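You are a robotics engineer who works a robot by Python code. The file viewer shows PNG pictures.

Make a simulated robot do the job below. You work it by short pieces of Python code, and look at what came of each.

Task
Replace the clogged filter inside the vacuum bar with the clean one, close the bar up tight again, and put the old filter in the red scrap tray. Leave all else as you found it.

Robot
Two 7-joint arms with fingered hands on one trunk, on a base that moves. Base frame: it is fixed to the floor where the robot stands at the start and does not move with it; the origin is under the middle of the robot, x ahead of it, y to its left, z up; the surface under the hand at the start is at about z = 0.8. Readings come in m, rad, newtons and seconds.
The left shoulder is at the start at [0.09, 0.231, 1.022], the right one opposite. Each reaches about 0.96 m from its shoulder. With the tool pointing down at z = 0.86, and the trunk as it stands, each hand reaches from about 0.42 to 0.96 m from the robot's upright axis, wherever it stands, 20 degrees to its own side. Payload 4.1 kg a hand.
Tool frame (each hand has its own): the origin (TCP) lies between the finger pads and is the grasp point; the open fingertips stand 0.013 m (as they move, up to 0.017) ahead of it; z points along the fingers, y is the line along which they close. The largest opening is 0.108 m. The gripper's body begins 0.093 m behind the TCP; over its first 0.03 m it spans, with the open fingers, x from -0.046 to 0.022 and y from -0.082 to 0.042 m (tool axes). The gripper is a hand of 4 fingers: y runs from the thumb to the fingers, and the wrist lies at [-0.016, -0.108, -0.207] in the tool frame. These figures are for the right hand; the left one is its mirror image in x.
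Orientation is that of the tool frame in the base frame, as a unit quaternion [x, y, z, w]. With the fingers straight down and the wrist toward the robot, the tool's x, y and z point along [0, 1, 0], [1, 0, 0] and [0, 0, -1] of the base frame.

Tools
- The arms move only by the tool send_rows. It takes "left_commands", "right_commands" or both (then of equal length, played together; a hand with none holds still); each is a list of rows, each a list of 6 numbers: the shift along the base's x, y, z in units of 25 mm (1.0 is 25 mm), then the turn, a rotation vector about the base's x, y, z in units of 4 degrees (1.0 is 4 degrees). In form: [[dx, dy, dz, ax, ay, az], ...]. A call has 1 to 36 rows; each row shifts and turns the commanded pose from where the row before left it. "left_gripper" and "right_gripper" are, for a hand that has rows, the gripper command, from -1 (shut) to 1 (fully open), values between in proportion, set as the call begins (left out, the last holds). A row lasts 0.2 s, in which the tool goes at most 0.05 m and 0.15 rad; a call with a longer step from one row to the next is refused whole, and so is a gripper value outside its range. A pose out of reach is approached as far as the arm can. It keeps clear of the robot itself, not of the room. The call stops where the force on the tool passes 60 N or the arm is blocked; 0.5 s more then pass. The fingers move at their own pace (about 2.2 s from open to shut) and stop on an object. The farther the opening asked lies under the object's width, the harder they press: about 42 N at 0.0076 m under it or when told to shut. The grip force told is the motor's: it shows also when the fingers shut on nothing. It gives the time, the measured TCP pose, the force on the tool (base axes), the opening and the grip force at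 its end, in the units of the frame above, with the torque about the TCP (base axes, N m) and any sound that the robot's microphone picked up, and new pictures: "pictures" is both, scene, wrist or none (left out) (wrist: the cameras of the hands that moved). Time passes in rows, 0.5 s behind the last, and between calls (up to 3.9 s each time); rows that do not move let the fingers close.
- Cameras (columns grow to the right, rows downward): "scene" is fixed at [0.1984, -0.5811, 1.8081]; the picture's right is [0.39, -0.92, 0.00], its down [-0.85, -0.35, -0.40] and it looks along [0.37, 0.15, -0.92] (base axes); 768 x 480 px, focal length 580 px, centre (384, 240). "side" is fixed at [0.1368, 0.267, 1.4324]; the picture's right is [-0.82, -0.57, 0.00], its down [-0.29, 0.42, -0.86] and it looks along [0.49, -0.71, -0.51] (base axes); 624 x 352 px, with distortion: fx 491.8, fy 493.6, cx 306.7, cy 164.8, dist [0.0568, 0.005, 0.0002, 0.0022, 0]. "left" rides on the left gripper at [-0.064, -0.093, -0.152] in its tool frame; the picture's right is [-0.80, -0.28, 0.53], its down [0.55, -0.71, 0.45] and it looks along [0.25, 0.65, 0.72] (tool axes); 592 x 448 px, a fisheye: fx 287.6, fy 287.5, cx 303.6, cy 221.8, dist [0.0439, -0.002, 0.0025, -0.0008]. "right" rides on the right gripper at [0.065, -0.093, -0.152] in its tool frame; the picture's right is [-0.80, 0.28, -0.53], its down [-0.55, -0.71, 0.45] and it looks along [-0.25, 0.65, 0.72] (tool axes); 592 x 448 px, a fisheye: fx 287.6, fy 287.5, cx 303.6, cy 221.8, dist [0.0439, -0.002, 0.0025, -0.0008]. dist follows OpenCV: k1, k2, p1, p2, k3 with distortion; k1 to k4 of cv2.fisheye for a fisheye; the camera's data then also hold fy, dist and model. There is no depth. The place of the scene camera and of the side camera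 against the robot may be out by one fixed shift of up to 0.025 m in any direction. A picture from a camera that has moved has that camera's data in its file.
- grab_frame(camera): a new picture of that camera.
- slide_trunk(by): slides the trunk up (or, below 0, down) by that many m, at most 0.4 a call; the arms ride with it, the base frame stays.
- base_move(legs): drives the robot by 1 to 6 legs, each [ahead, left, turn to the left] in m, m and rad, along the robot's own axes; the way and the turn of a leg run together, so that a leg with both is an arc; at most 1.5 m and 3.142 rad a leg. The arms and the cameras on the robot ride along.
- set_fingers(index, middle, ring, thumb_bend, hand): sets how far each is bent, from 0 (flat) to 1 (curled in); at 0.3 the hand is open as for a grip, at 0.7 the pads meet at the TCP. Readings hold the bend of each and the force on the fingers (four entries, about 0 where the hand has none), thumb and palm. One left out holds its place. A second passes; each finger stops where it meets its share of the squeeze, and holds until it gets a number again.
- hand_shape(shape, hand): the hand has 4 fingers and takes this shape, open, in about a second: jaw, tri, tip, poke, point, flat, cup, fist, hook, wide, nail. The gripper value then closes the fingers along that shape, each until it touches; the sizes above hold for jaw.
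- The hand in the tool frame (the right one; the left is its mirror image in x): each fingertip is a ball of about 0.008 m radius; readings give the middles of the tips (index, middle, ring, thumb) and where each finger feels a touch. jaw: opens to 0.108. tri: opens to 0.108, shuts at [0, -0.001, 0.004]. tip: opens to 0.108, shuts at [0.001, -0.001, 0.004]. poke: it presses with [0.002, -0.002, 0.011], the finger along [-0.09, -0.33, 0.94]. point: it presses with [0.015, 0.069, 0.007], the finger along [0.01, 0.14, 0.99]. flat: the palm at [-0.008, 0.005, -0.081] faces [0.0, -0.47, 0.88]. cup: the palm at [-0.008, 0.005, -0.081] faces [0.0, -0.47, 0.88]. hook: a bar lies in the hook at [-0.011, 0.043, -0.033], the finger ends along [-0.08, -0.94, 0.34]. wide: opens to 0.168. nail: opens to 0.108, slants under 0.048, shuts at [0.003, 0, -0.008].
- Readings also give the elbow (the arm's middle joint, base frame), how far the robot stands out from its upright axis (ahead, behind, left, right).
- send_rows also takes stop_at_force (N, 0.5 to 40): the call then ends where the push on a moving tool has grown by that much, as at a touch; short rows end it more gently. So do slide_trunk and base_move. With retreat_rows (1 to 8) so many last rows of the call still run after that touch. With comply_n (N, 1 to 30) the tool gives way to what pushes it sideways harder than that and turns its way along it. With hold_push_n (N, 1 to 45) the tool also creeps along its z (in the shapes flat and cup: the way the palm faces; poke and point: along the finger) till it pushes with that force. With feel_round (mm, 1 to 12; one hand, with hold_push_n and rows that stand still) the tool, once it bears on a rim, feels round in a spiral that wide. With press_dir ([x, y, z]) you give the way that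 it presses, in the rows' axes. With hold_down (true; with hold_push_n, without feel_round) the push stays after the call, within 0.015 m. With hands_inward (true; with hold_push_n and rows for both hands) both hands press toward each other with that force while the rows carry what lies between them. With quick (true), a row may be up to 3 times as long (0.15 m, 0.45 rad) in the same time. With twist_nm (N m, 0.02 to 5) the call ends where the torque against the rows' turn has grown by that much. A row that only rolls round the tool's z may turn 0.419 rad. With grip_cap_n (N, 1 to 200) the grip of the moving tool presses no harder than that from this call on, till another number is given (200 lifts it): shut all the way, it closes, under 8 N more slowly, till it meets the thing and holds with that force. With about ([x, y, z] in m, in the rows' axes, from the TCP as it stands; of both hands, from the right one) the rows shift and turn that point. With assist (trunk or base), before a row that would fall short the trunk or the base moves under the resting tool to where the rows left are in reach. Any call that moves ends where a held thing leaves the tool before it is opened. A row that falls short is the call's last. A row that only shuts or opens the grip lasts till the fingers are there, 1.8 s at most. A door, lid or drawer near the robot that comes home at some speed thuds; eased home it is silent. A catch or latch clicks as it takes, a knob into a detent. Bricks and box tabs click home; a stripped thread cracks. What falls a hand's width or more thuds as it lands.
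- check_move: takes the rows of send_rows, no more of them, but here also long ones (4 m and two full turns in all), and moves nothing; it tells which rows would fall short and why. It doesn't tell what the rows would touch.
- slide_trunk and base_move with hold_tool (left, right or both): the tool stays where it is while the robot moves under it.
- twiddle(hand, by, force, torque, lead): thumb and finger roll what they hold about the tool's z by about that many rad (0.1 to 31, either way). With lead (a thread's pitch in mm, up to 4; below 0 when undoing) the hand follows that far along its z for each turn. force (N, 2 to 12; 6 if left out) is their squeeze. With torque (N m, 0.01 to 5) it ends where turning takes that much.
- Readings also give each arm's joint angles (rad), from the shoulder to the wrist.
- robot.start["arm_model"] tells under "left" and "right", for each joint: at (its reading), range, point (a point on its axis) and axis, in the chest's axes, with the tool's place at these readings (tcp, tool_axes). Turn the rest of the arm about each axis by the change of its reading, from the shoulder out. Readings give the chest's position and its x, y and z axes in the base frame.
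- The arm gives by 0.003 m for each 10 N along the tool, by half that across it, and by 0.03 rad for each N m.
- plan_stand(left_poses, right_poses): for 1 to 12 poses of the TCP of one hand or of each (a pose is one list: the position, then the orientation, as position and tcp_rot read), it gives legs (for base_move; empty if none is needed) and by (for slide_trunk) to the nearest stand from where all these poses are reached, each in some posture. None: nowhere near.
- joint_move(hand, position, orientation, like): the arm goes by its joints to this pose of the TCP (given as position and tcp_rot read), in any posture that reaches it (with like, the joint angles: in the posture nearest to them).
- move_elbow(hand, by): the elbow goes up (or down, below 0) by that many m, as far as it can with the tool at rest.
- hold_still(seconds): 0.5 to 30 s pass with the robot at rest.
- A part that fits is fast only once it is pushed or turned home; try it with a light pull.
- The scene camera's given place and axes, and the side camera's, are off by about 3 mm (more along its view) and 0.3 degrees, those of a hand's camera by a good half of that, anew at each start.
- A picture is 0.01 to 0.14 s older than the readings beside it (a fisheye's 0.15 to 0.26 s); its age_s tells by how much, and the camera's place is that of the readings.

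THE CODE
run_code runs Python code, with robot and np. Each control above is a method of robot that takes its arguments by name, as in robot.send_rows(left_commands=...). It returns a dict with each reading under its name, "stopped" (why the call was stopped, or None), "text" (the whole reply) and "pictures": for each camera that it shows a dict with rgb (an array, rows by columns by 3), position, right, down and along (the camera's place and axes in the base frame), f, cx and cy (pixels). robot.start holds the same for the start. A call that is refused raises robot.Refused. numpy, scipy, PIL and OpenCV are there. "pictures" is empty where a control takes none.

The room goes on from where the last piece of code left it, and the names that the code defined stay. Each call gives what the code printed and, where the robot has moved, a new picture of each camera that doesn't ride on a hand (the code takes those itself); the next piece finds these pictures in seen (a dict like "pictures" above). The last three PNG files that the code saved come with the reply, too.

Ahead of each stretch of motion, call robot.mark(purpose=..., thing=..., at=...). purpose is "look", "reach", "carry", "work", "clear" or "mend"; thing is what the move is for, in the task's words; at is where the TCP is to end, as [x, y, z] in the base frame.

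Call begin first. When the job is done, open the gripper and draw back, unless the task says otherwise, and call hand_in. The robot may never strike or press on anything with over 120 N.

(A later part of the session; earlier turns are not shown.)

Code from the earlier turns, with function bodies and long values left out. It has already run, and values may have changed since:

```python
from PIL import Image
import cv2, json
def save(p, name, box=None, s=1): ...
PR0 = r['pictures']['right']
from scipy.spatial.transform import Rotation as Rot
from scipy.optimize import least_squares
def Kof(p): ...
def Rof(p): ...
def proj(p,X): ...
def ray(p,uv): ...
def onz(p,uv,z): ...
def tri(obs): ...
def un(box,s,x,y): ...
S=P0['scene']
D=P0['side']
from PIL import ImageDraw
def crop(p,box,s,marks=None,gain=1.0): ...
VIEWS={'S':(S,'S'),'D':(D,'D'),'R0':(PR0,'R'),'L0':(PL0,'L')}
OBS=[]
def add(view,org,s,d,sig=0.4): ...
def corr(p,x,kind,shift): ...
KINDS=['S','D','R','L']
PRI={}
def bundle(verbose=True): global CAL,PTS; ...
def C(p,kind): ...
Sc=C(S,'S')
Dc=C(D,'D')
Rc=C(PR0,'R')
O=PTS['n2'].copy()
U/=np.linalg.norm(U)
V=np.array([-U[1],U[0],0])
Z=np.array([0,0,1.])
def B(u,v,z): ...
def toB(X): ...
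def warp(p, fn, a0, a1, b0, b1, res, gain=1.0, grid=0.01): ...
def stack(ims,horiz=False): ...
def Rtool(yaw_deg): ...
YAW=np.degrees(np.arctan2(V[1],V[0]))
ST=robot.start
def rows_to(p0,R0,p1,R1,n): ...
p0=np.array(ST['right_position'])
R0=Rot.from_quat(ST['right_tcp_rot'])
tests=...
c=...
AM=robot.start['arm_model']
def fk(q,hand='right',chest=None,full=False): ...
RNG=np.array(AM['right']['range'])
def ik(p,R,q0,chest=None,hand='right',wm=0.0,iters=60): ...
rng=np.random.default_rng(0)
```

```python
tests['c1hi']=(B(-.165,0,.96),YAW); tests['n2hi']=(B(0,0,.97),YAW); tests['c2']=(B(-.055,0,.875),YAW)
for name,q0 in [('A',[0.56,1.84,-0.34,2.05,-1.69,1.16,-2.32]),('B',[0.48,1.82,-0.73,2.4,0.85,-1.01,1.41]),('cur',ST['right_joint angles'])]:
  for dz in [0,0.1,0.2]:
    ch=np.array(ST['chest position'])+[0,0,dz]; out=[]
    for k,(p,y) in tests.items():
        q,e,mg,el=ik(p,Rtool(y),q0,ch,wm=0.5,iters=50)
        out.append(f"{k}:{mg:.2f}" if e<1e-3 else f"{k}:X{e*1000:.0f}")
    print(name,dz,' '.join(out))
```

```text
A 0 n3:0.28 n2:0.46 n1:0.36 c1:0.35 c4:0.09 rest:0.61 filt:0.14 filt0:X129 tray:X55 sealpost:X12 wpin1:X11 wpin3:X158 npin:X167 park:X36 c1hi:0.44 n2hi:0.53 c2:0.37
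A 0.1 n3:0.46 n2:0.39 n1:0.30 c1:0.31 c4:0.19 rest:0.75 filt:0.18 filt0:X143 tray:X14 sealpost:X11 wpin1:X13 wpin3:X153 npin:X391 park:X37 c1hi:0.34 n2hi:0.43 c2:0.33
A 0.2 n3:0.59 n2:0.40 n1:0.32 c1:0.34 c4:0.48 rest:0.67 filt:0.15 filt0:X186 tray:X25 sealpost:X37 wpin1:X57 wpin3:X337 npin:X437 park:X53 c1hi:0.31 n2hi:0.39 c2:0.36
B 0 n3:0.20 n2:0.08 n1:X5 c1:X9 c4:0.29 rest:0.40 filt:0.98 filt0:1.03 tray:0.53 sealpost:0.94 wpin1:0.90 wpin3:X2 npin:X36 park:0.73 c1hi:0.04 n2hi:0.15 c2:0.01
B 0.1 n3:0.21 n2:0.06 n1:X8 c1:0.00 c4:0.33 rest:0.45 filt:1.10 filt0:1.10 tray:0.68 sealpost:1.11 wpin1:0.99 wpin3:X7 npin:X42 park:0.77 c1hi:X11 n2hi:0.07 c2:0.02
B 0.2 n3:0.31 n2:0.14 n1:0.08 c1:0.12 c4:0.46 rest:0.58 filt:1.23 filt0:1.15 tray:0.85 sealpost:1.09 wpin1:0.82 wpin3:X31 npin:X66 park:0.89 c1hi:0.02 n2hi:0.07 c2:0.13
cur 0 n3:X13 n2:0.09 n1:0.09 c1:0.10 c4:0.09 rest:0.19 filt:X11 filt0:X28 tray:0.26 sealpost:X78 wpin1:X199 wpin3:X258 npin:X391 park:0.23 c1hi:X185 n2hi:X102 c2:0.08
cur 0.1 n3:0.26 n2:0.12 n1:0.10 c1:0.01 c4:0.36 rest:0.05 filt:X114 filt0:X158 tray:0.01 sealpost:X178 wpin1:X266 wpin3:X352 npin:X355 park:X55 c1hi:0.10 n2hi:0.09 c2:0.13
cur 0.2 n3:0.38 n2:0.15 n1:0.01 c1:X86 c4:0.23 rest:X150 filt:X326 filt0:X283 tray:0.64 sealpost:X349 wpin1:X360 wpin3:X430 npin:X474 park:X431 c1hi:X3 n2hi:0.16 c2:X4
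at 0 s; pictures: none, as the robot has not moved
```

```python
from scipy.optimize import minimize
def best(p,R,q0,chest,hand='right'):
    Rm=R.as_matrix()
    def ce(x):
        P,Rr=fk(x[:7],hand,chest); return np.r_[p-P,0.3*Rot.from_matrix(Rm@Rr.T).as_rotvec()]
    q,_,_,_=ik(p,R,q0,chest,hand,iters=15)
    s=minimize(lambda x:-x[7]+0.003*np.sum((x[:7]-q0)**2),np.r_[q,0],method='SLSQP',constraints=[{'type':'eq','fun':ce},{'type':'ineq','fun':lambda x:np.r_[x[:7]-RNG[:,0]-x[7],RNG[:,1]-x[:7]-x[7]]}],options={'maxiter':40})
    return s.x[:7],np.linalg.norm(ce(s.x)),s.x[7]
keys=['c1hi','c1','n1','n2','n2hi','n3','c4','rest','filt','tray','sealpost','wpin1','park']
for name,q0 in [('A',[0.56,1.84,-0.34,2.05,-1.69,1.16,-2.32]),('B',[0.48,1.7,-0.6,2.3,0.85,-1.01,1.41])]:
  for dz in [0,0.12,0.24]:
    ch=np.array(ST['chest position'])+[0,0,dz]; out=[]
    for k in keys:
        p,y=tests[k]
        q,e,mg=best(p,Rtool(y),np.array(q0),ch)
        j=np.argmin(np.minimum(q-RNG[:,0],RNG[:,1]-q))+1
        out.append(f"{k}:{mg:.2f}({j})" if e<1e-3 else f"{k}:X{e*1000:.0f}")
    print(name,dz,' '.join(out))
def pose(p,y): return list(map(float,np.r_[p,Rtool(y).as_quat()]))
print(robot.plan_stand(right_poses=[pose(*tests[k]) for k in keys[:12]])['text'])
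```

```text
A 0 c1hi:0.44(6) c1:0.35(4) n1:0.37(4) n2:0.47(4) n2hi:0.55(6) n3:0.29(7) c4:0.10(7) rest:0.68(3) filt:0.14(7) tray:-0.13(3) sealpost:-0.04(7) wpin1:-0.04(7) park:-0.12(7)
A 0.12 c1hi:0.33(4) c1:0.31(4) n1:0.31(4) n2:0.40(4) n2hi:0.43(4) n3:0.52(2) c4:0.24(7) rest:0.78(4) filt:0.18(7) tray:-0.05(7) sealpost:-0.05(7) wpin1:-0.06(7) park:-0.13(7)
A 0.24 c1hi:0.32(4) c1:0.38(4) n1:0.35(4) n2:0.45(4) n2hi:0.41(4) n3:0.64(4) c4:0.74(3) rest:0.60(5) filt:0.10(7) tray:-0.13(7) sealpost:-0.20(7) wpin1:-0.37(7) park:-0.22(7)
B 0 c1hi:0.07(4) c1:0.02(4) n1:0.02(4) n2:0.11(4) n2hi:0.22(4) n3:0.22(4) c4:0.30(2) rest:0.43(6) filt:1.01(2) tray:0.56(2) sealpost:1.11(6) wpin1:1.06(4) park:0.76(4)
B 0.12 c1hi:0.02(4) c1:0.07(4) n1:0.04(6) n2:0.08(4) n2hi:0.07(4) n3:0.31(2) c4:0.42(4) rest:0.51(4) filt:1.14(6) tray:0.85(2) sealpost:1.22(2) wpin1:1.01(4) park:0.82(4)
B 0.24 c1hi:0.11(6) c1:0.27(6) n1:0.22(6) n2:0.20(4) n2hi:0.11(4) n3:0.40(4) c4:0.57(3) rest:0.69(4) filt:1.18(3) tray:1.08(4) sealpost:1.03(3) wpin1:0.75(4) park:1.01(4)
legs: [[0.075, -0.075, 0.0]]
by: 0.0
at 0 s; pictures: scene, side
```

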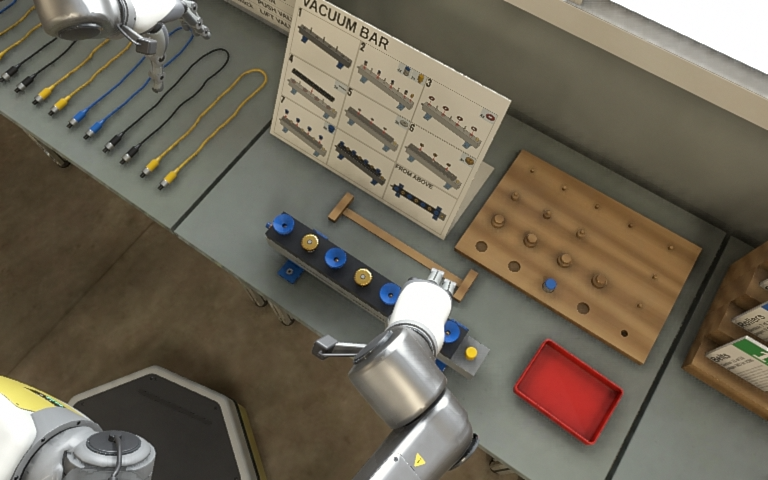

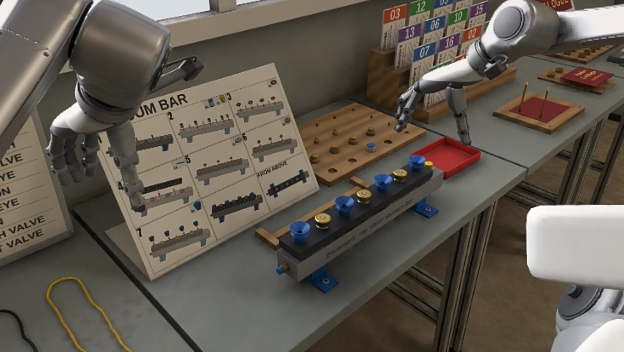

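```python
ch=np.array(ST['chest position'])+[0,0,0.24]
qB=np.array([0.48,1.7,-0.6,2.3,0.85,-1.01,1.41])
for k,(p,y) in {'n3up':(B(.11,0,.99),YAW),'n3':tests['n3'],'n2':tests['n2'],'n1':tests['n1'],'n1up':(B(-.11,0,.945),YAW),'parkL':(B(-.26,.07,.812),YAW),'parkL2':(B(-.32,.07,.812),YAW),'parkR':(B(.245,.10,.812),YAW),'rest':tests['rest'],'filt':tests['filt0']}.items():
    q,e,mg=best(p,Rtool(y),qB,ch); print(k,q.round(2),round(mg,2),fk(q,'right',ch,True)[2][3])
    if k=='n3up': qT=q
q0=np.array(ST['right_joint angles'])
for t in np.linspace(0,1,9):
    P,Rr=fk(q0+(qT-q0)*t,'right',ch); print(round(t,2),P,Rr[:,2])
```

```text
n3up [-0.35  2.21 -0.47  2.15  0.2  -0.29  2.03] 0.36 [ 0.1278 -0.5601  1.4351]
n3 [ 1.29  1.82 -2.17  2.12  0.12 -0.47  1.84] 0.4 [ 0.1297 -0.6074  1.3329]
n2 [ 0.14  1.45 -0.65  2.32  0.46 -1.07  1.36] 0.2 [ 0.1235 -0.6151  1.1724]
n1 [ 0.16  0.37 -0.18  2.3   0.1  -1.79  0.55] 0.22 [ 0.1645 -0.3693  0.8838]
n1up [ 0.24  0.58 -0.25  2.38  0.27 -1.87  0.77] 0.13 [ 0.1943 -0.4355  0.9259]
parkL [ 0.69  0.76 -1.14  1.92  0.28 -1.41  1.5 ] 0.59 [ 0.3214 -0.4528  1.0258]
parkL2 [ 0.99  0.72 -1.49  1.87  0.4  -1.36  1.79] 0.65 [ 0.3926 -0.4173  1.093 ]
parkR [ 0.6   1.55 -1.42  1.5   0.72 -0.17  1.17] 1.01 [ 0.1711 -0.6118  1.2268]
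rest [ 0.2   0.63 -0.13  1.82  0.37 -1.32  0.52] 0.69 [ 0.1773 -0.4572  0.9347]
filt [ 0.78  1.34 -1.28  1.12  1.59 -0.41  0.21] 1.08 [ 0.2472 -0.582   1.1876]
0.0 [ 0.42   -0.5243  1.2538] [ 0.0031 -0.0018 -1.    ]
0.12 [ 0.4481 -0.5119  1.2278] [ 0.0304  0.0143 -0.9995]
0.25 [ 0.471  -0.5025  1.1993] [ 0.0541  0.0312 -0.9981]
0.38 [ 0.4884 -0.4967  1.1684] [ 0.0724  0.0451 -0.9964]
0.5 [ 0.4999 -0.4948  1.1356] [ 0.0833  0.0528 -0.9952]
0.62 [ 0.5049 -0.497   1.1009] [ 0.0843  0.0522 -0.9951]
0.75 [ 0.5029 -0.503   1.0646] [ 0.0727  0.0425 -0.9965]
0.88 [ 0.493  -0.5123  1.0274] [ 0.0455  0.0245 -0.9987]
1.0 [ 0.4748 -0.524   0.99  ] [ 0.  0. -1.]
at 0 s; pictures: none, as the robot has not moved
```

```python
robot.mark(purpose='reach',thing='right thumb nut of the vacuum bar',at=list(map(float,B(.11,0,.902))))
r=robot.slide_trunk(by=0.25); print(r['text'])
def grab(c): return robot.grab_frame(camera=c)['pictures'][c]
PR1=grab('right'); save(PR1,'a.png',None,2)
```

```text
t: 3.6
left_position: [0.6751, -0.0295, 1.3184]
left_tcp_rot: [0.707, 0.707, 0.0, -0.001]
left_force: [-0.2, -0.3, -0.1]
left_wrist_torque: [-0.02, 0.03, 0.03]
left_opening: 0.1078
left_finger_force: 0.0
left_shape: jaw
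left_bend: [0.3, 0.3, 0.3, 0.3]
left_finger forces: [0.0, 0.1, 0.0, 0.0, 0.0, 0.1]
left_fingertips: [[-0.0094, 0.0609, 0.0043], [0.0105, 0.062, 0.0041], [0.0277, 0.0618, -0.0006], [0.0069, -0.0615, 0.0021]]
left_joint angles: [1.939, 0.634, -1.162, 1.199, -1.782, 1.573, -2.168]
left_elbow: [0.4341, 0.2803, 1.4368]
right_position: [0.4235, -0.5271, 1.2601]
right_tcp_rot: [0.707, 0.707, 0.001, -0.002]
right_force: [0.1, 1.0, 0.1]
right_wrist_torque: [-0.04, 0.01, 0.0]
right_opening: 0.1077
right_finger_force: 0.1
right_shape: jaw
right_bend: [0.3, 0.3, 0.3, 0.3]
right_finger forces: [0.0, 0.0, 0.0, 0.1, 0.0, 0.1]
right_fingertips: [[0.0087, 0.0607, 0.0039], [-0.01, 0.0615, 0.0041], [-0.0278, 0.0617, 0.0006], [-0.0071, -0.0611, 0.002]]
right_joint angles: [0.504, 2.569, -0.888, 1.93, -0.415, 0.646, 2.608]
right_elbow: [-0.0125, -0.4736, 1.535]
trunk travel left (down, up): [-0.75, 0.19]
robot x, y, heading: [-0.0011, 0.0036, -0.003]
stands out: [0.756, 0.289, 0.353, 0.655]
chest position: [0.004, -0.0035, 1.2411]
chest axes: [[1.0, 0.0, -0.0033], [0.0, 1.0, 0.0019], [0.0033, -0.0019, 1.0]]
at 4 s; pictures: scene, side, a.png
```

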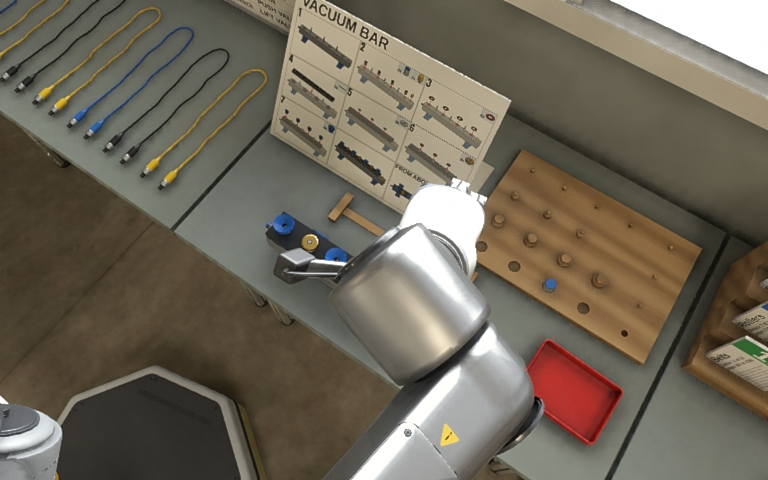

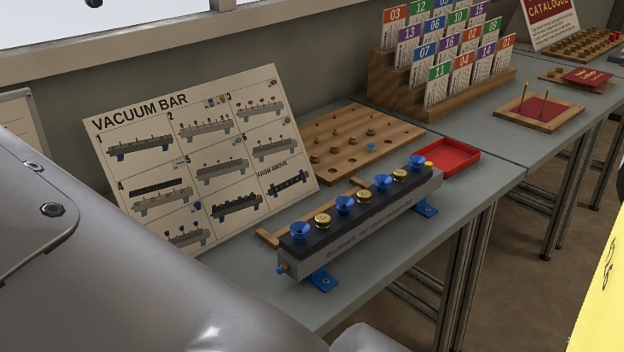

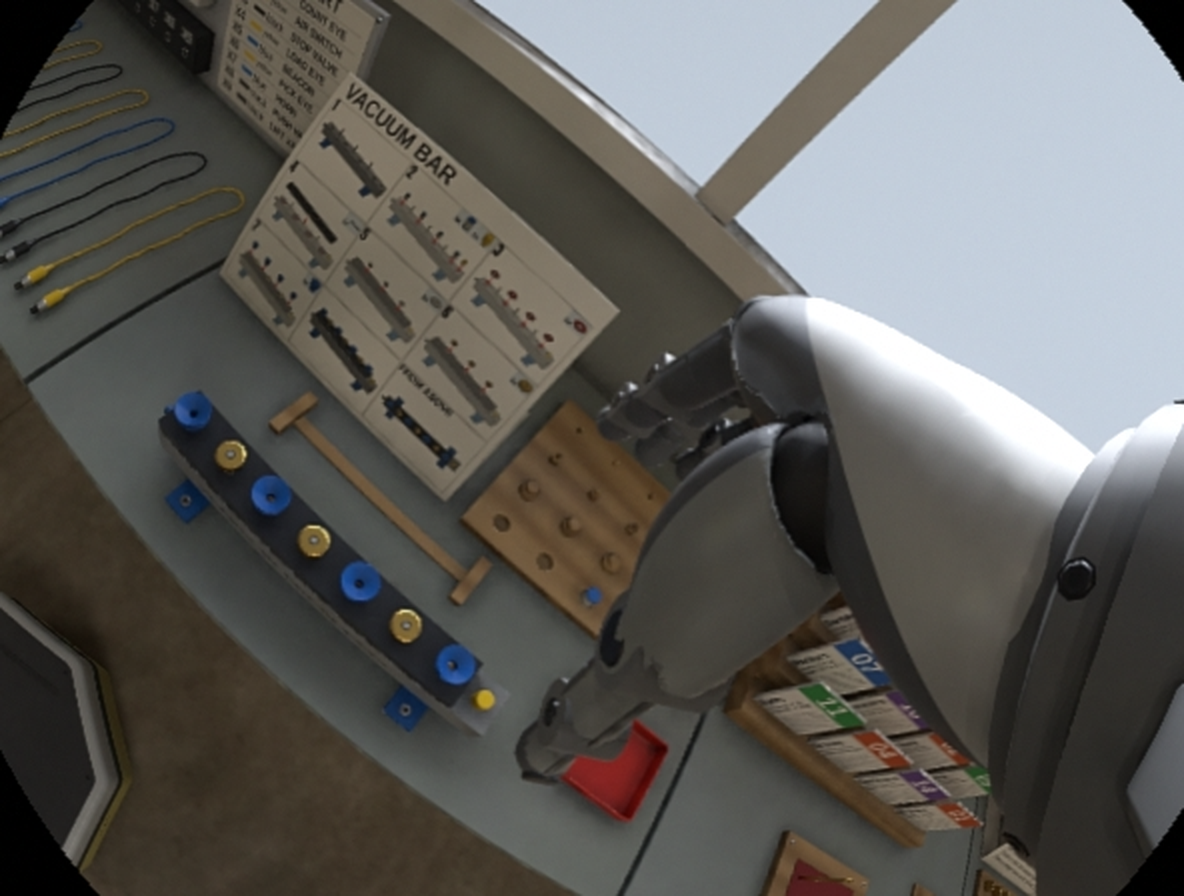

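```python
VIEWS['R1']=(PR1,'R')
add('R1',(0,0),2,dict(n1=(231,454),n2=(314,540),n3=(406,625),boltL=(185,500),boltR=(405,709),plug=(484,699),filt=(593,595),h1=(502,523),h2=(544,561),iseal=(579,325),inut=(524,385),icup=(315,284),cardTR=(620,310)),0.6)
r=robot.hand_shape(shape='tip',hand='right'); print(r['right_fingertips'],r['right_opening'])
qT=np.array([0.3,2.0,-1.0,2.2,0.25,-0.45,1.85])
ch=np.array(r['chest position'])
qT,e,mg,el=ik(B(.11,0,.985),Rtool(YAW),qT,ch,iters=20); print(qT,e,mg,el)
r=robot.joint_move(hand='right',position=list(map(float,B(.11,0,.985))),orientation=list(map(float,Rtool(YAW).as_quat())),like=list(map(float,qT)))
print(r['text'])
PR2=grab('right'); save(PR2,'a.png',None,2)
```

```text
[[0.0008, 0.0603, 0.0033], [-0.0107, -0.0046, -0.0498], [-0.027, -0.0082, -0.0538], [-0.0071, -0.0611, 0.002]] 0.1002
[ 0.2541  1.9813 -0.902   2.2531  0.5711 -0.5225  1.5092] 3.668557109978255e-16 0.2601844006992988 [ 0.0906 -0.6004  1.3764]
t: 7.2
left_position: [0.6739, -0.0302, 1.3185]
left_tcp_rot: [0.707, 0.707, 0.0, -0.001]
left_force: [-0.8, -0.5, -0.2]
left_wrist_torque: [-0.02, -0.06, 0.02]
left_opening: 0.1078
left_finger_force: 0.1
left_shape: jaw
left_bend: [0.3, 0.3, 0.3, 0.3]
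left_finger forces: [0.0, 0.0, 0.0, 0.0, 0.0, 0.0]
left_fingertips: [[-0.0094, 0.0609, 0.0043], [0.0105, 0.062, 0.0041], [0.0277, 0.0618, -0.0006], [0.0069, -0.0615, 0.0021]]
left_joint angles: [1.937, 0.635, -1.162, 1.204, -1.782, 1.573, -2.166]
left_elbow: [0.4311, 0.2834, 1.4366]
right_position: [0.4736, -0.524, 0.9864]
right_tcp_rot: [0.775, 0.632, 0.001, 0.0]
right_force: [0.6, -0.4, 0.1]
right_wrist_torque: [0.01, 0.0, -0.03]
right_opening: 0.1001
right_finger_force: 0.0
right_shape: tip
right_bend: [0.31, 0.93, 0.95, 0.31]
right_finger forces: [0.0, 0.0, 0.0, 0.0, 0.1, 0.0]
right_fingertips: [[0.0008, 0.0603, 0.0033], [-0.0107, -0.0046, -0.0498], [-0.0269, -0.0067, -0.0599], [-0.0071, -0.0611, 0.002]]
right_joint angles: [0.164, 2.005, -0.836, 2.253, 0.525, -0.494, 1.562]
right_elbow: [0.088, -0.5955, 1.3866]
trunk travel left (down, up): [-0.75, 0.19]
robot x, y, heading: [-0.0011, 0.0036, -0.003]
stands out: [0.756, 0.289, 0.354, 0.675]
chest position: [0.0037, -0.0016, 1.2427]
chest axes: [[1.0, 0.0, -0.0034], [0.0, 1.0, 0.0019], [0.0034, -0.0019, 1.0]]
at 7 s; pictures: scene, side, a.png
```

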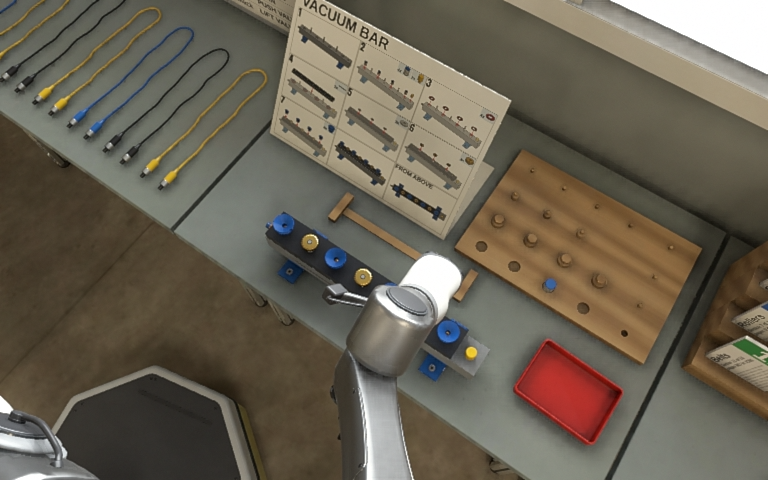

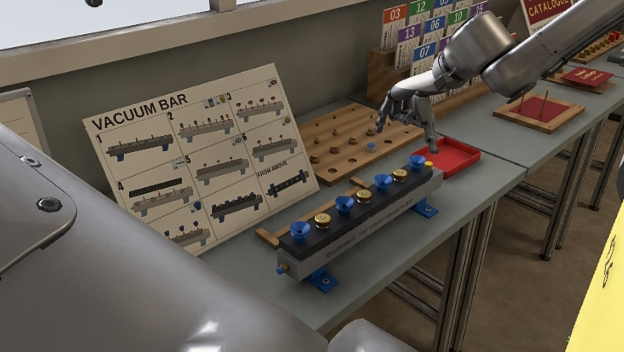

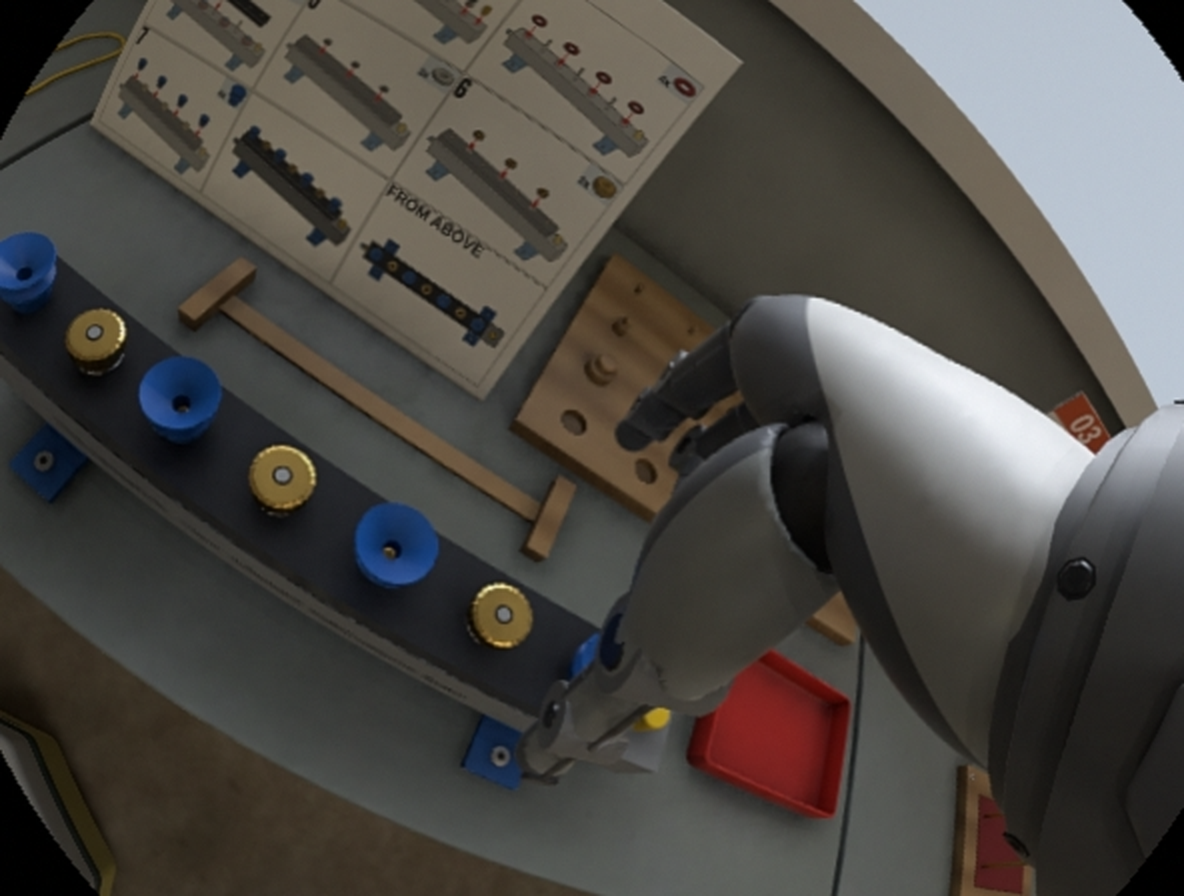

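```python
S2=seen['scene']; D2=seen['side']
def tiles(p,pts,w=20,s=10,gain=1.0,cols=4):
    ims=[];orgs=[]
    for X in pts:
        uv=proj(p,X)[0]; o=(int(round(uv[0]))-w,int(round(uv[1]))-w); orgs.append(o)
        im=crop(p,(o[0],o[1],o[0]+2*w,o[1]+2*w),s,[uv],gain); ims.append(im)
    rows=[stack(ims[i:i+cols],True) for i in range(0,len(ims),cols)]
    return stack(rows),orgs
R2c=C(PR2,'R')
im,orgs=tiles(R2c,[PTS[k] for k in ['n1','n2','n3','boltL','boltR','h1','h2','iseal']],w=22,s=9,gain=1.2); im.save('a.png'); print(orgs)
im,orgs=tiles(C(D2,'D'),[PTS[k] for k in ['n1','n2','n3','filt']],w=14,s=14,gain=1.4); im.save('b.png'); print(orgs)
```

```text
[(25, 144), (119, 216), (229, 284), (-1, 208), (228, 355), (264, 189), (300, 213), (319, 22)]
[(308, 203), (350, 179), (386, 158), (356, 130)]
at 7 s; pictures: a.png, b.png
```

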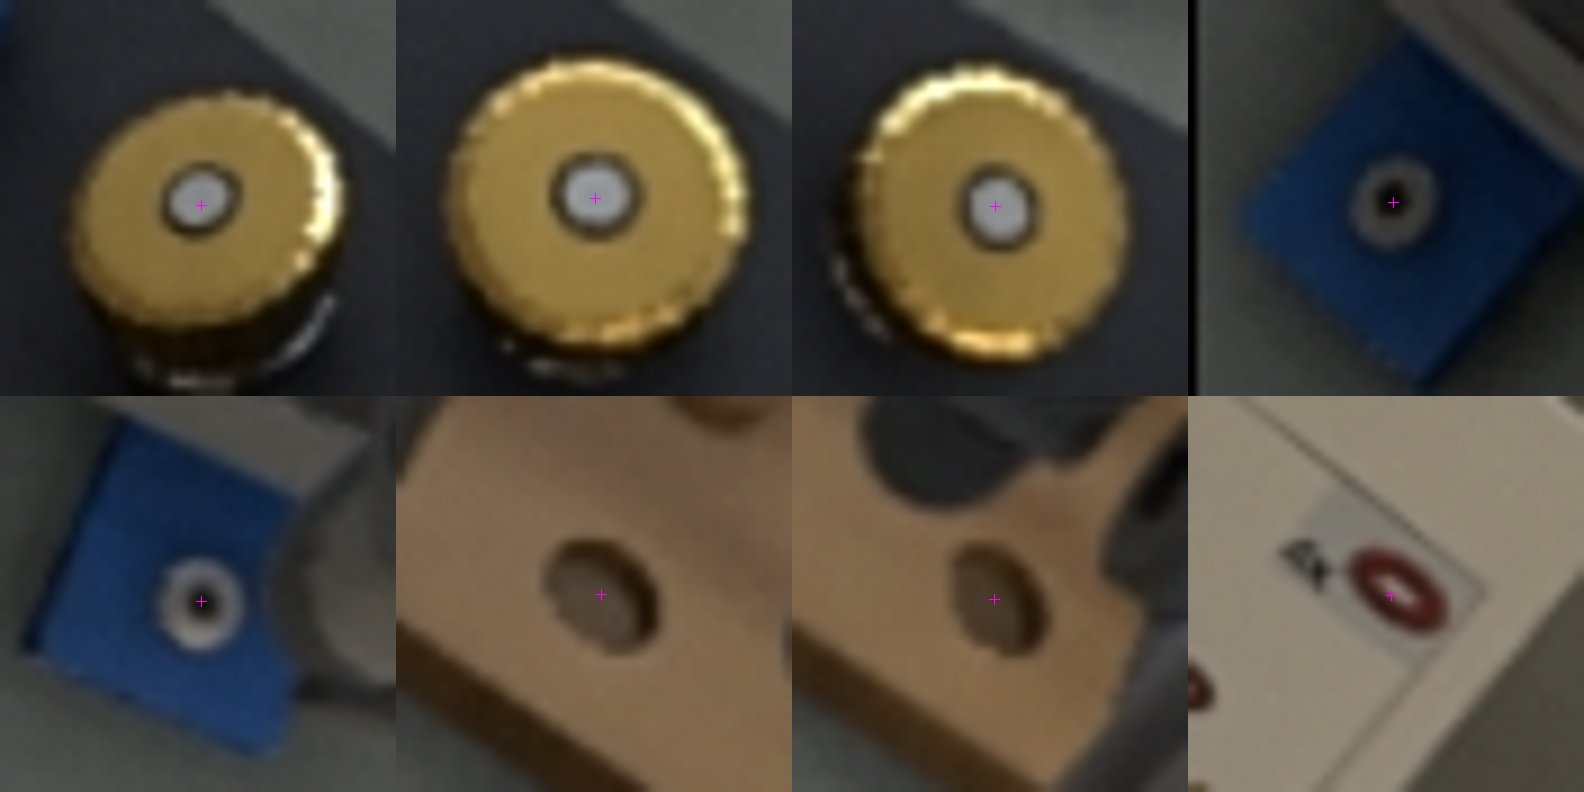

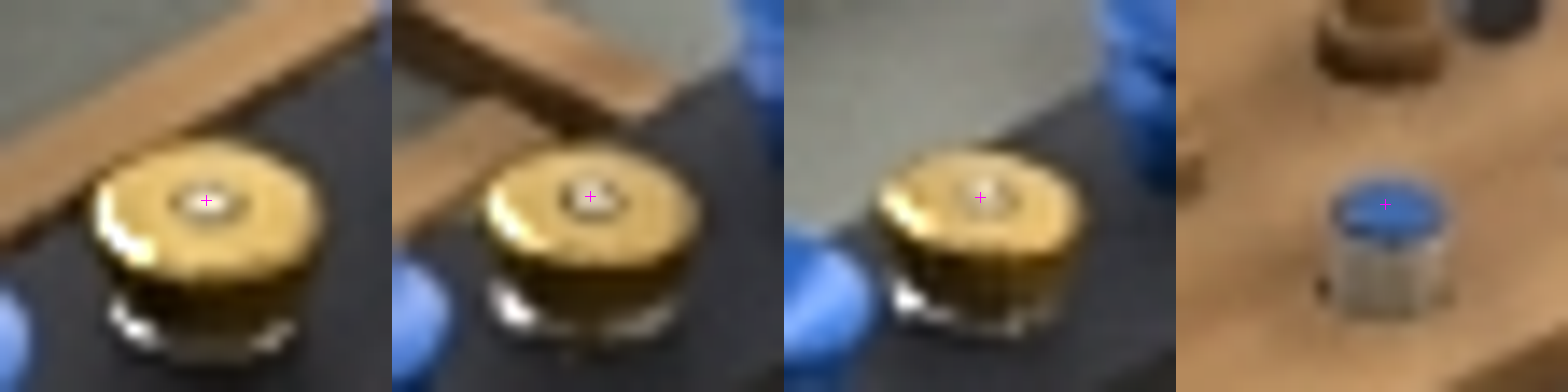

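```python
import inspect
src_pose_sig=(0.0008,0.002)
def bundle(verbose=True):
    global CAL,PTS,VC
    names=sorted({o[1] for o in OBS if sum(1 for q in OBS if q[1]==o[1])>1 or o[1] in PRI})
    X0=[]
    for n in names:
        ob=[(VIEWS[v][0],uv) for v,k,uv,s in OBS if k==n]
        X0.append(PTS[n] if n in PTS else (PRI[n][0] if n in PRI else tri(ob)[0]))
    hv=[v for v in VIEWS if VIEWS[v][1] in 'RL']
    idx={n:i for i,n in enumerate(names)}
    grp={v:[o for o in OBS if o[0]==v and o[1] in idx] for v in VIEWS}
    nb=27+6*len(hv)
    def cam(x,v):
        p,k=VIEWS[v]; i=KINDS.index(k); c=x[3+6*i:9+6*i].copy()
        if v in hv: j=hv.index(v); c=c+x[27+6*j:33+6*j]
        return corr(p,c,k,x[:3])
    def res(x):
        out=[x[:3]/0.015]
        for i,k in enumerate(KINDS):
            c=x[3+6*i:9+6*i]; m=1 if k in 'SD' else 0.55
            out+= [c[:3]/(np.array([.002,.002,.004])*m), c[3:]/(0.0035*m)]
        for j in range(len(hv)):
            c=x[27+6*j:33+6*j]; out+=[c[:3]/src_pose_sig[0],c[3:]/src_pose_sig[1]]
        P=x[nb:].reshape(-1,3)
        for n,(m,sg) in PRI.items():
            if n in idx: out.append((P[idx[n]]-m)/np.array(sg))
        for v,g in grp.items():
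            if g: out.append(((proj(cam(x,v),P[[idx[o[1]] for o in g]])-np.array([o[2] for o in g]))/np.array([o[3] for o in g])[:,None]).ravel())
        return np.concatenate(out)
    sol=least_squares(res,np.r_[np.zeros(nb),np.ravel(X0)],loss='soft_l1',f_scale=2,x_scale=0.001)
    x=sol.x; CAL={'shift':x[:3],**{k:x[3+6*i:9+6*i] for i,k in enumerate(KINDS)}}
    PTS={n:x[nb+3*i:nb+3*i+3] for n,i in idx.items()}; VC={v:cam(x,v) for v in VIEWS}
    cov=np.linalg.inv(sol.jac.T@sol.jac); sd=np.sqrt(np.diag(cov))
    if verbose:
        print('rms',np.sqrt(np.mean(sol.fun**2))); print(CAL)
        for j,v in enumerate(hv): print('  view',v,(x[27+6*j:33+6*j]*1000).round(1))
        for v,g in grp.items():
            for o in g:
                e=proj(cam(x,v),PTS[o[1]])[0]-o[2]
                if np.linalg.norm(e)>2.5*o[3]: print('  big',v,o[1],e)
    return {n:sd[nb+3*i:nb+3*i+3] for n,i in idx.items()}
def addt(view,orgs,names,xy,w,s,cols=4,sig=0.3):
    for i,(n,q) in enumerate(zip(names,xy)):
        if q is None: continue
        OBS.append((view,n,np.array(un(orgs[i],s,q[0]-(i%cols)*2*w*s,q[1]-(i//cols)*2*w*s)),sig))
VIEWS['R2']=(PR2,'R')
addt('R2',[(25,144),(119,216),(229,284),(-1,208),(228,355),(264,189),(300,213),(319,22)],['n1','n2','n3','boltL','boltR','h1','h2','iseal'],[(199,200),(596,195),(999,207),(1394,203),(200,603),(603,597),(998,600),(1398,590)],22,9)
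add('R2',(0,0),2,dict(inut=(604,186),iwash=(443,76),icup=(236,94),cardTR=(742,62),r1=(539,20),r4=(636,107),k1=(142,64),k4=(204,120)),0.5)
add('S',(0,0),1,dict(boltR=(433.3,367.8)),0.7)
sd=bundle()
for n in ['n1','n2','n3','filt','h1','h2','plug']: print(n,PTS[n],toB(PTS[n]),sd[n]*1000)
# motion helpers: CMD is the commanded pose
CMD={'p':B(.11,0,.985),'R':Rtool(YAW)}
LAST=r
def show(r):
    print('t',r['t'],'stop',r['stopped'],'| pos',np.array(r['right_position']),'B',toB(r['right_position']),'| cmdB',toB(CMD['p']),'| F',r['right_force'],'T',r['right_wrist_torque'],'| open',r['right_opening'],'grip',r['right_finger_force'],r['right_finger forces'])
    print('   q',r['right_joint angles'],'tips',r['right_fingertips'][0],r['right_fingertips'][3],'rotErr',(1000*(Rot.from_quat(r['right_tcp_rot'])*CMD['R'].inv()).as_rotvec()).round(1))
    known=('left_','right_position','right_tcp','right_force:','right_wrist','right_opening','right_finger','right_shape','right_bend','right_joint','right_elbow','trunk','robot x','stands','chest','t:')
    for ln in r['text'].split('\n'):
        if not ln.startswith(known): print('   >>',ln)
def mkrows(way,R1=None,vmax=0.20,acc=0.5,blend=0.02,nmin=1,rotspan=(0,1)):
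    pts=[CMD['p']]+[np.array(w,float) for w in way]
    dense=[pts[0]]
    for i in range(1,len(pts)-1):
        a,b,c=pts[i-1],pts[i],pts[i+1]; la=np.linalg.norm(b-a); lc=np.linalg.norm(c-b)
        ra=min(blend,la*(0.5 if i>1 else 0.9)); rc=min(blend,lc*(0.5 if i<len(pts)-2 else 0.9))
        s=b+(a-b)*ra/la; e=b+(c-b)*rc/lc
        for t in np.linspace(0,1,12): dense.append((1-t)**2*s+2*t*(1-t)*b+t*t*e)
    dense.append(pts[-1]); dense=np.array(dense)
    L=np.r_[0,np.cumsum(np.linalg.norm(np.diff(dense,axis=0),axis=1))]; Lt=L[-1]
    R1=CMD['R'] if R1 is None else R1
    w=(R1*CMD['R'].inv()).as_rotvec(); ang=np.linalg.norm(w)
    T=max(1.5*Lt/vmax,np.sqrt(6*Lt/acc),1.5*ang/0.6/(rotspan[1]-rotspan[0])); n=max(nmin,int(np.ceil(T/0.2)))
    t=np.linspace(0,1,n+1); sm=lambda t:t*t*(3-2*t); s=sm(t)
    P=np.array([np.interp(s*Lt,L,dense[:,k]) for k in range(3)]).T
    sr=sm(np.clip((t-rotspan[0])/(rotspan[1]-rotspan[0]),0,1))
    return [list(map(float,np.r_[(P[i+1]-P[i])/0.025,w*(sr[i+1]-sr[i])/np.radians(4)])) for i in range(n)],pts[-1],R1
def go(way,R1=None,grip=None,vmax=0.20,acc=0.5,blend=0.02,nmin=1,rotspan=(0,1),tail=0,check=True,**kw):
    global LAST
    rows,p1,R1=mkrows(way,R1,vmax,acc,blend,nmin,rotspan); rows+= [[0.]*6]*tail
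    if check:
        c=robot.check_move(right_commands=rows)
        if not c['text'].startswith('every row'): print('CHECK:',c['text'][:500]); raise RuntimeError('not in reach')
    if grip is not None: kw['right_gripper']=float(grip)
    r=robot.send_rows(right_commands=rows,**kw); LAST=r
    CMD['p']=p1; CMD['R']=R1
    if r['stopped']: CMD['p']=np.array(r['right_position'])
    show(r); return r
def mark(purpose,thing,at): robot.mark(purpose=purpose,thing=thing,at=list(map(float,at)))
p=PTS['n3'].copy(); p[2]=0.935
r=go([p],grip=-0.08,nmin=6)
PR3=grab('right'); save(PR3,'a.png',None,2)
```

```text
rms 0.4273059830774992
{'shift': array([ 0.0117,  0.0087, -0.0022]), 'S': array([-0.0005,  0.0001,  0.0004, -0.0009, -0.0021,  0.0003]), 'D': array([-0.0002, -0.0003,  0.0014,  0.001 , -0.0001,  0.001 ]), 'R': array([ 0.0005, -0.0001,  0.0002,  0.0001, -0.0005, -0.001 ]), 'L': array([-0.0001,  0.0006,  0.0003,  0.0007,  0.    ,  0.0004])}
  view R0 [ 0.1 -0.2 -0.4 -0.9 -0.2 -1.3]
  view L0 [-0.1  0.3  0.   0.7  0.   0.4]
  view R1 [ 0.3  0.2  0.1  0.9 -0.7  0.5]
  view R2 [-0.2 -0.1  0.3  0.1  0.4 -0.3]
  big D bFR [-1.3603 -0.2764]
n1 [ 0.5194 -0.3085  0.9092] [-0.11    0.0001  0.9092] [1.3947 1.1646 1.7467]
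n2 [ 0.4969 -0.4161  0.9088] [-0.0001 -0.0002  0.9088] [1.3992 1.132  1.8431]
n3 [ 0.4747 -0.524   0.908 ] [ 0.11   -0.0001  0.908 ] [1.4319 1.282  2.0244]
filt [ 0.6373 -0.7142  0.8345] [0.2634 0.1976 0.8345] [1.8673 1.917  2.5395]
h1 [ 0.6656 -0.5785  0.8166] [0.1249 0.1979 0.8166] [1.8406 1.5458 2.337 ]
h2 [ 0.6509 -0.6462  0.8175] [0.1941 0.1972 0.8175] [1.8223 1.7306 2.3524]
plug [ 0.4532 -0.6221  0.888 ] [ 0.2105 -0.0013  0.888 ] [1.5067 1.5474 2.1488]
t 11.2 stop None | pos [ 0.4742 -0.524   0.9355] B [ 0.1102 -0.0006  0.9355] | cmdB [ 0.11   -0.0001  0.935 ] | F [-0.6, -0.4, -0.4] T [-0.01, 0.0, -0.03] | open 0.0438 grip 0.0 [0.0, 0.0, 0.1, 0.0, 0.0, 0.1]
   q [0.126, 1.873, -0.852, 2.199, 0.4, -0.539, 1.59] tips [0.0016, 0.0249, 0.0038] [-0.0022, -0.0288, 0.0028] rotErr [ 1.3 -1.6  0.9]
   >> right joints allow a turn about the tool's z of: [1.92, -0.349]
at 11 s; pictures: scene, side, a.png
```

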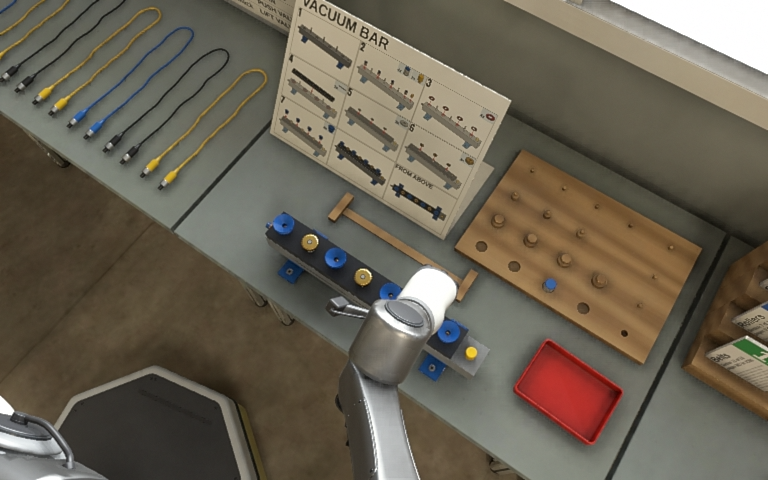

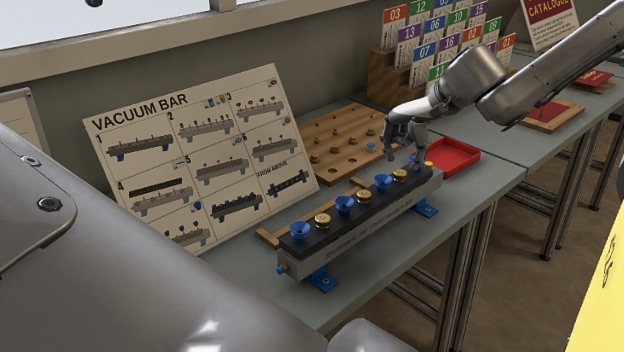

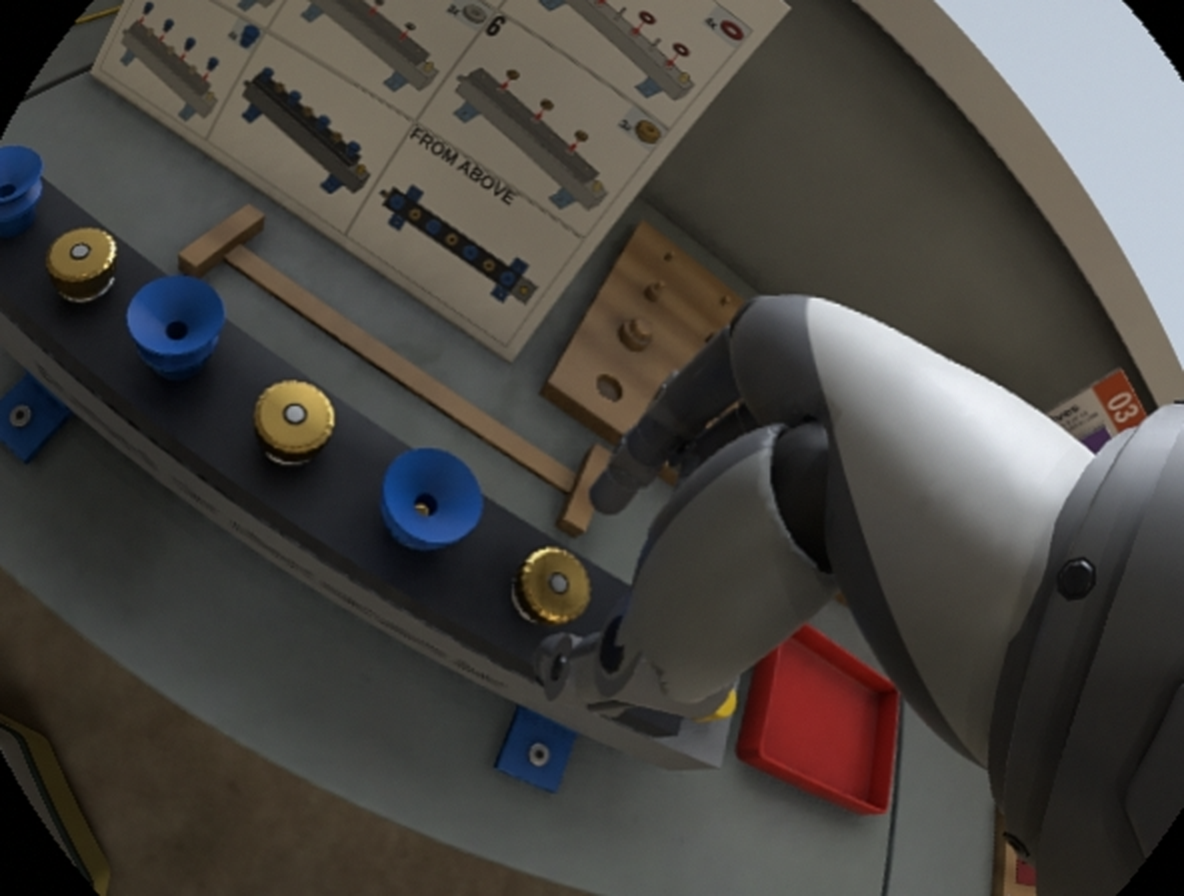

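```python
def tool2w(r,x): return np.array(r['right_position'])+Rot.from_quat(r['right_tcp_rot']).apply(x)
def circ(c,rad,n=60,ax=None):
    t=np.linspace(0,2*np.pi,n); e1,e2=(U,V) if ax is None else ax
    return np.array(c)+rad*(np.cos(t)[:,None]*e1+np.sin(t)[:,None]*e2)
def ball(p,c,rad):
    d=c-p['position']; d/=np.linalg.norm(d); e1=np.cross(d,[1,0,0]); e1/=np.linalg.norm(e1); return circ(c,rad,ax=(e1,np.cross(d,e1)))
def over(p,center,w,s,curves,gain=1.0):
    uv=proj(p,center)[0]; o=(int(round(uv[0]))-w,int(round(uv[1]))-w)
    im=crop(p,(o[0],o[1],o[0]+2*w,o[1]+2*w),s,None,gain); d=ImageDraw.Draw(im)
    for cv in curves:
        q=(proj(p,cv)+0.5-np.array(o))*s
        for x,y in q: d.ellipse([x-0.8,y-0.8,x+0.8,y+0.8],fill=(0,255,0))
    return im,o
VIEWS['R3']=(PR3,'R')
R3c=C(PR3,'R')
def nutmodel(c):
    c=np.array(c); return [circ(c,0.003,20),circ(c-[0,0,.0025],0.015),circ(c-[0,0,.0105],0.015,30),circ([c[0],c[1],0.8925],0.012,30)]
cur=[ball(R3c,tool2w(r,r['right_fingertips'][i]),0.008) for i in (0,3)]
im,o=over(R3c,PTS['n3'],65,9,nutmodel(PTS['n3'])+cur,1.6); im.save('a.png'); print(o)
ims=[over(R3c,PTS[k],28,12,nutmodel(PTS[k]),1.8) for k in ['n1','n2']]; print([i[1] for i in ims])
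Dc=C(seen['side'],'D')
ims2=[over(Dc,PTS[k],14,24,nutmodel(PTS[k]),1.8) for k in ['n1','n2']]
stack([stack([i[0] for i in ims],True),stack([i[0] for i in ims2],True)]).save('b.png')
```

```text
(214, 225)
[(12, 96), (119, 177)]
at 11 s; pictures: a.png, b.png
```

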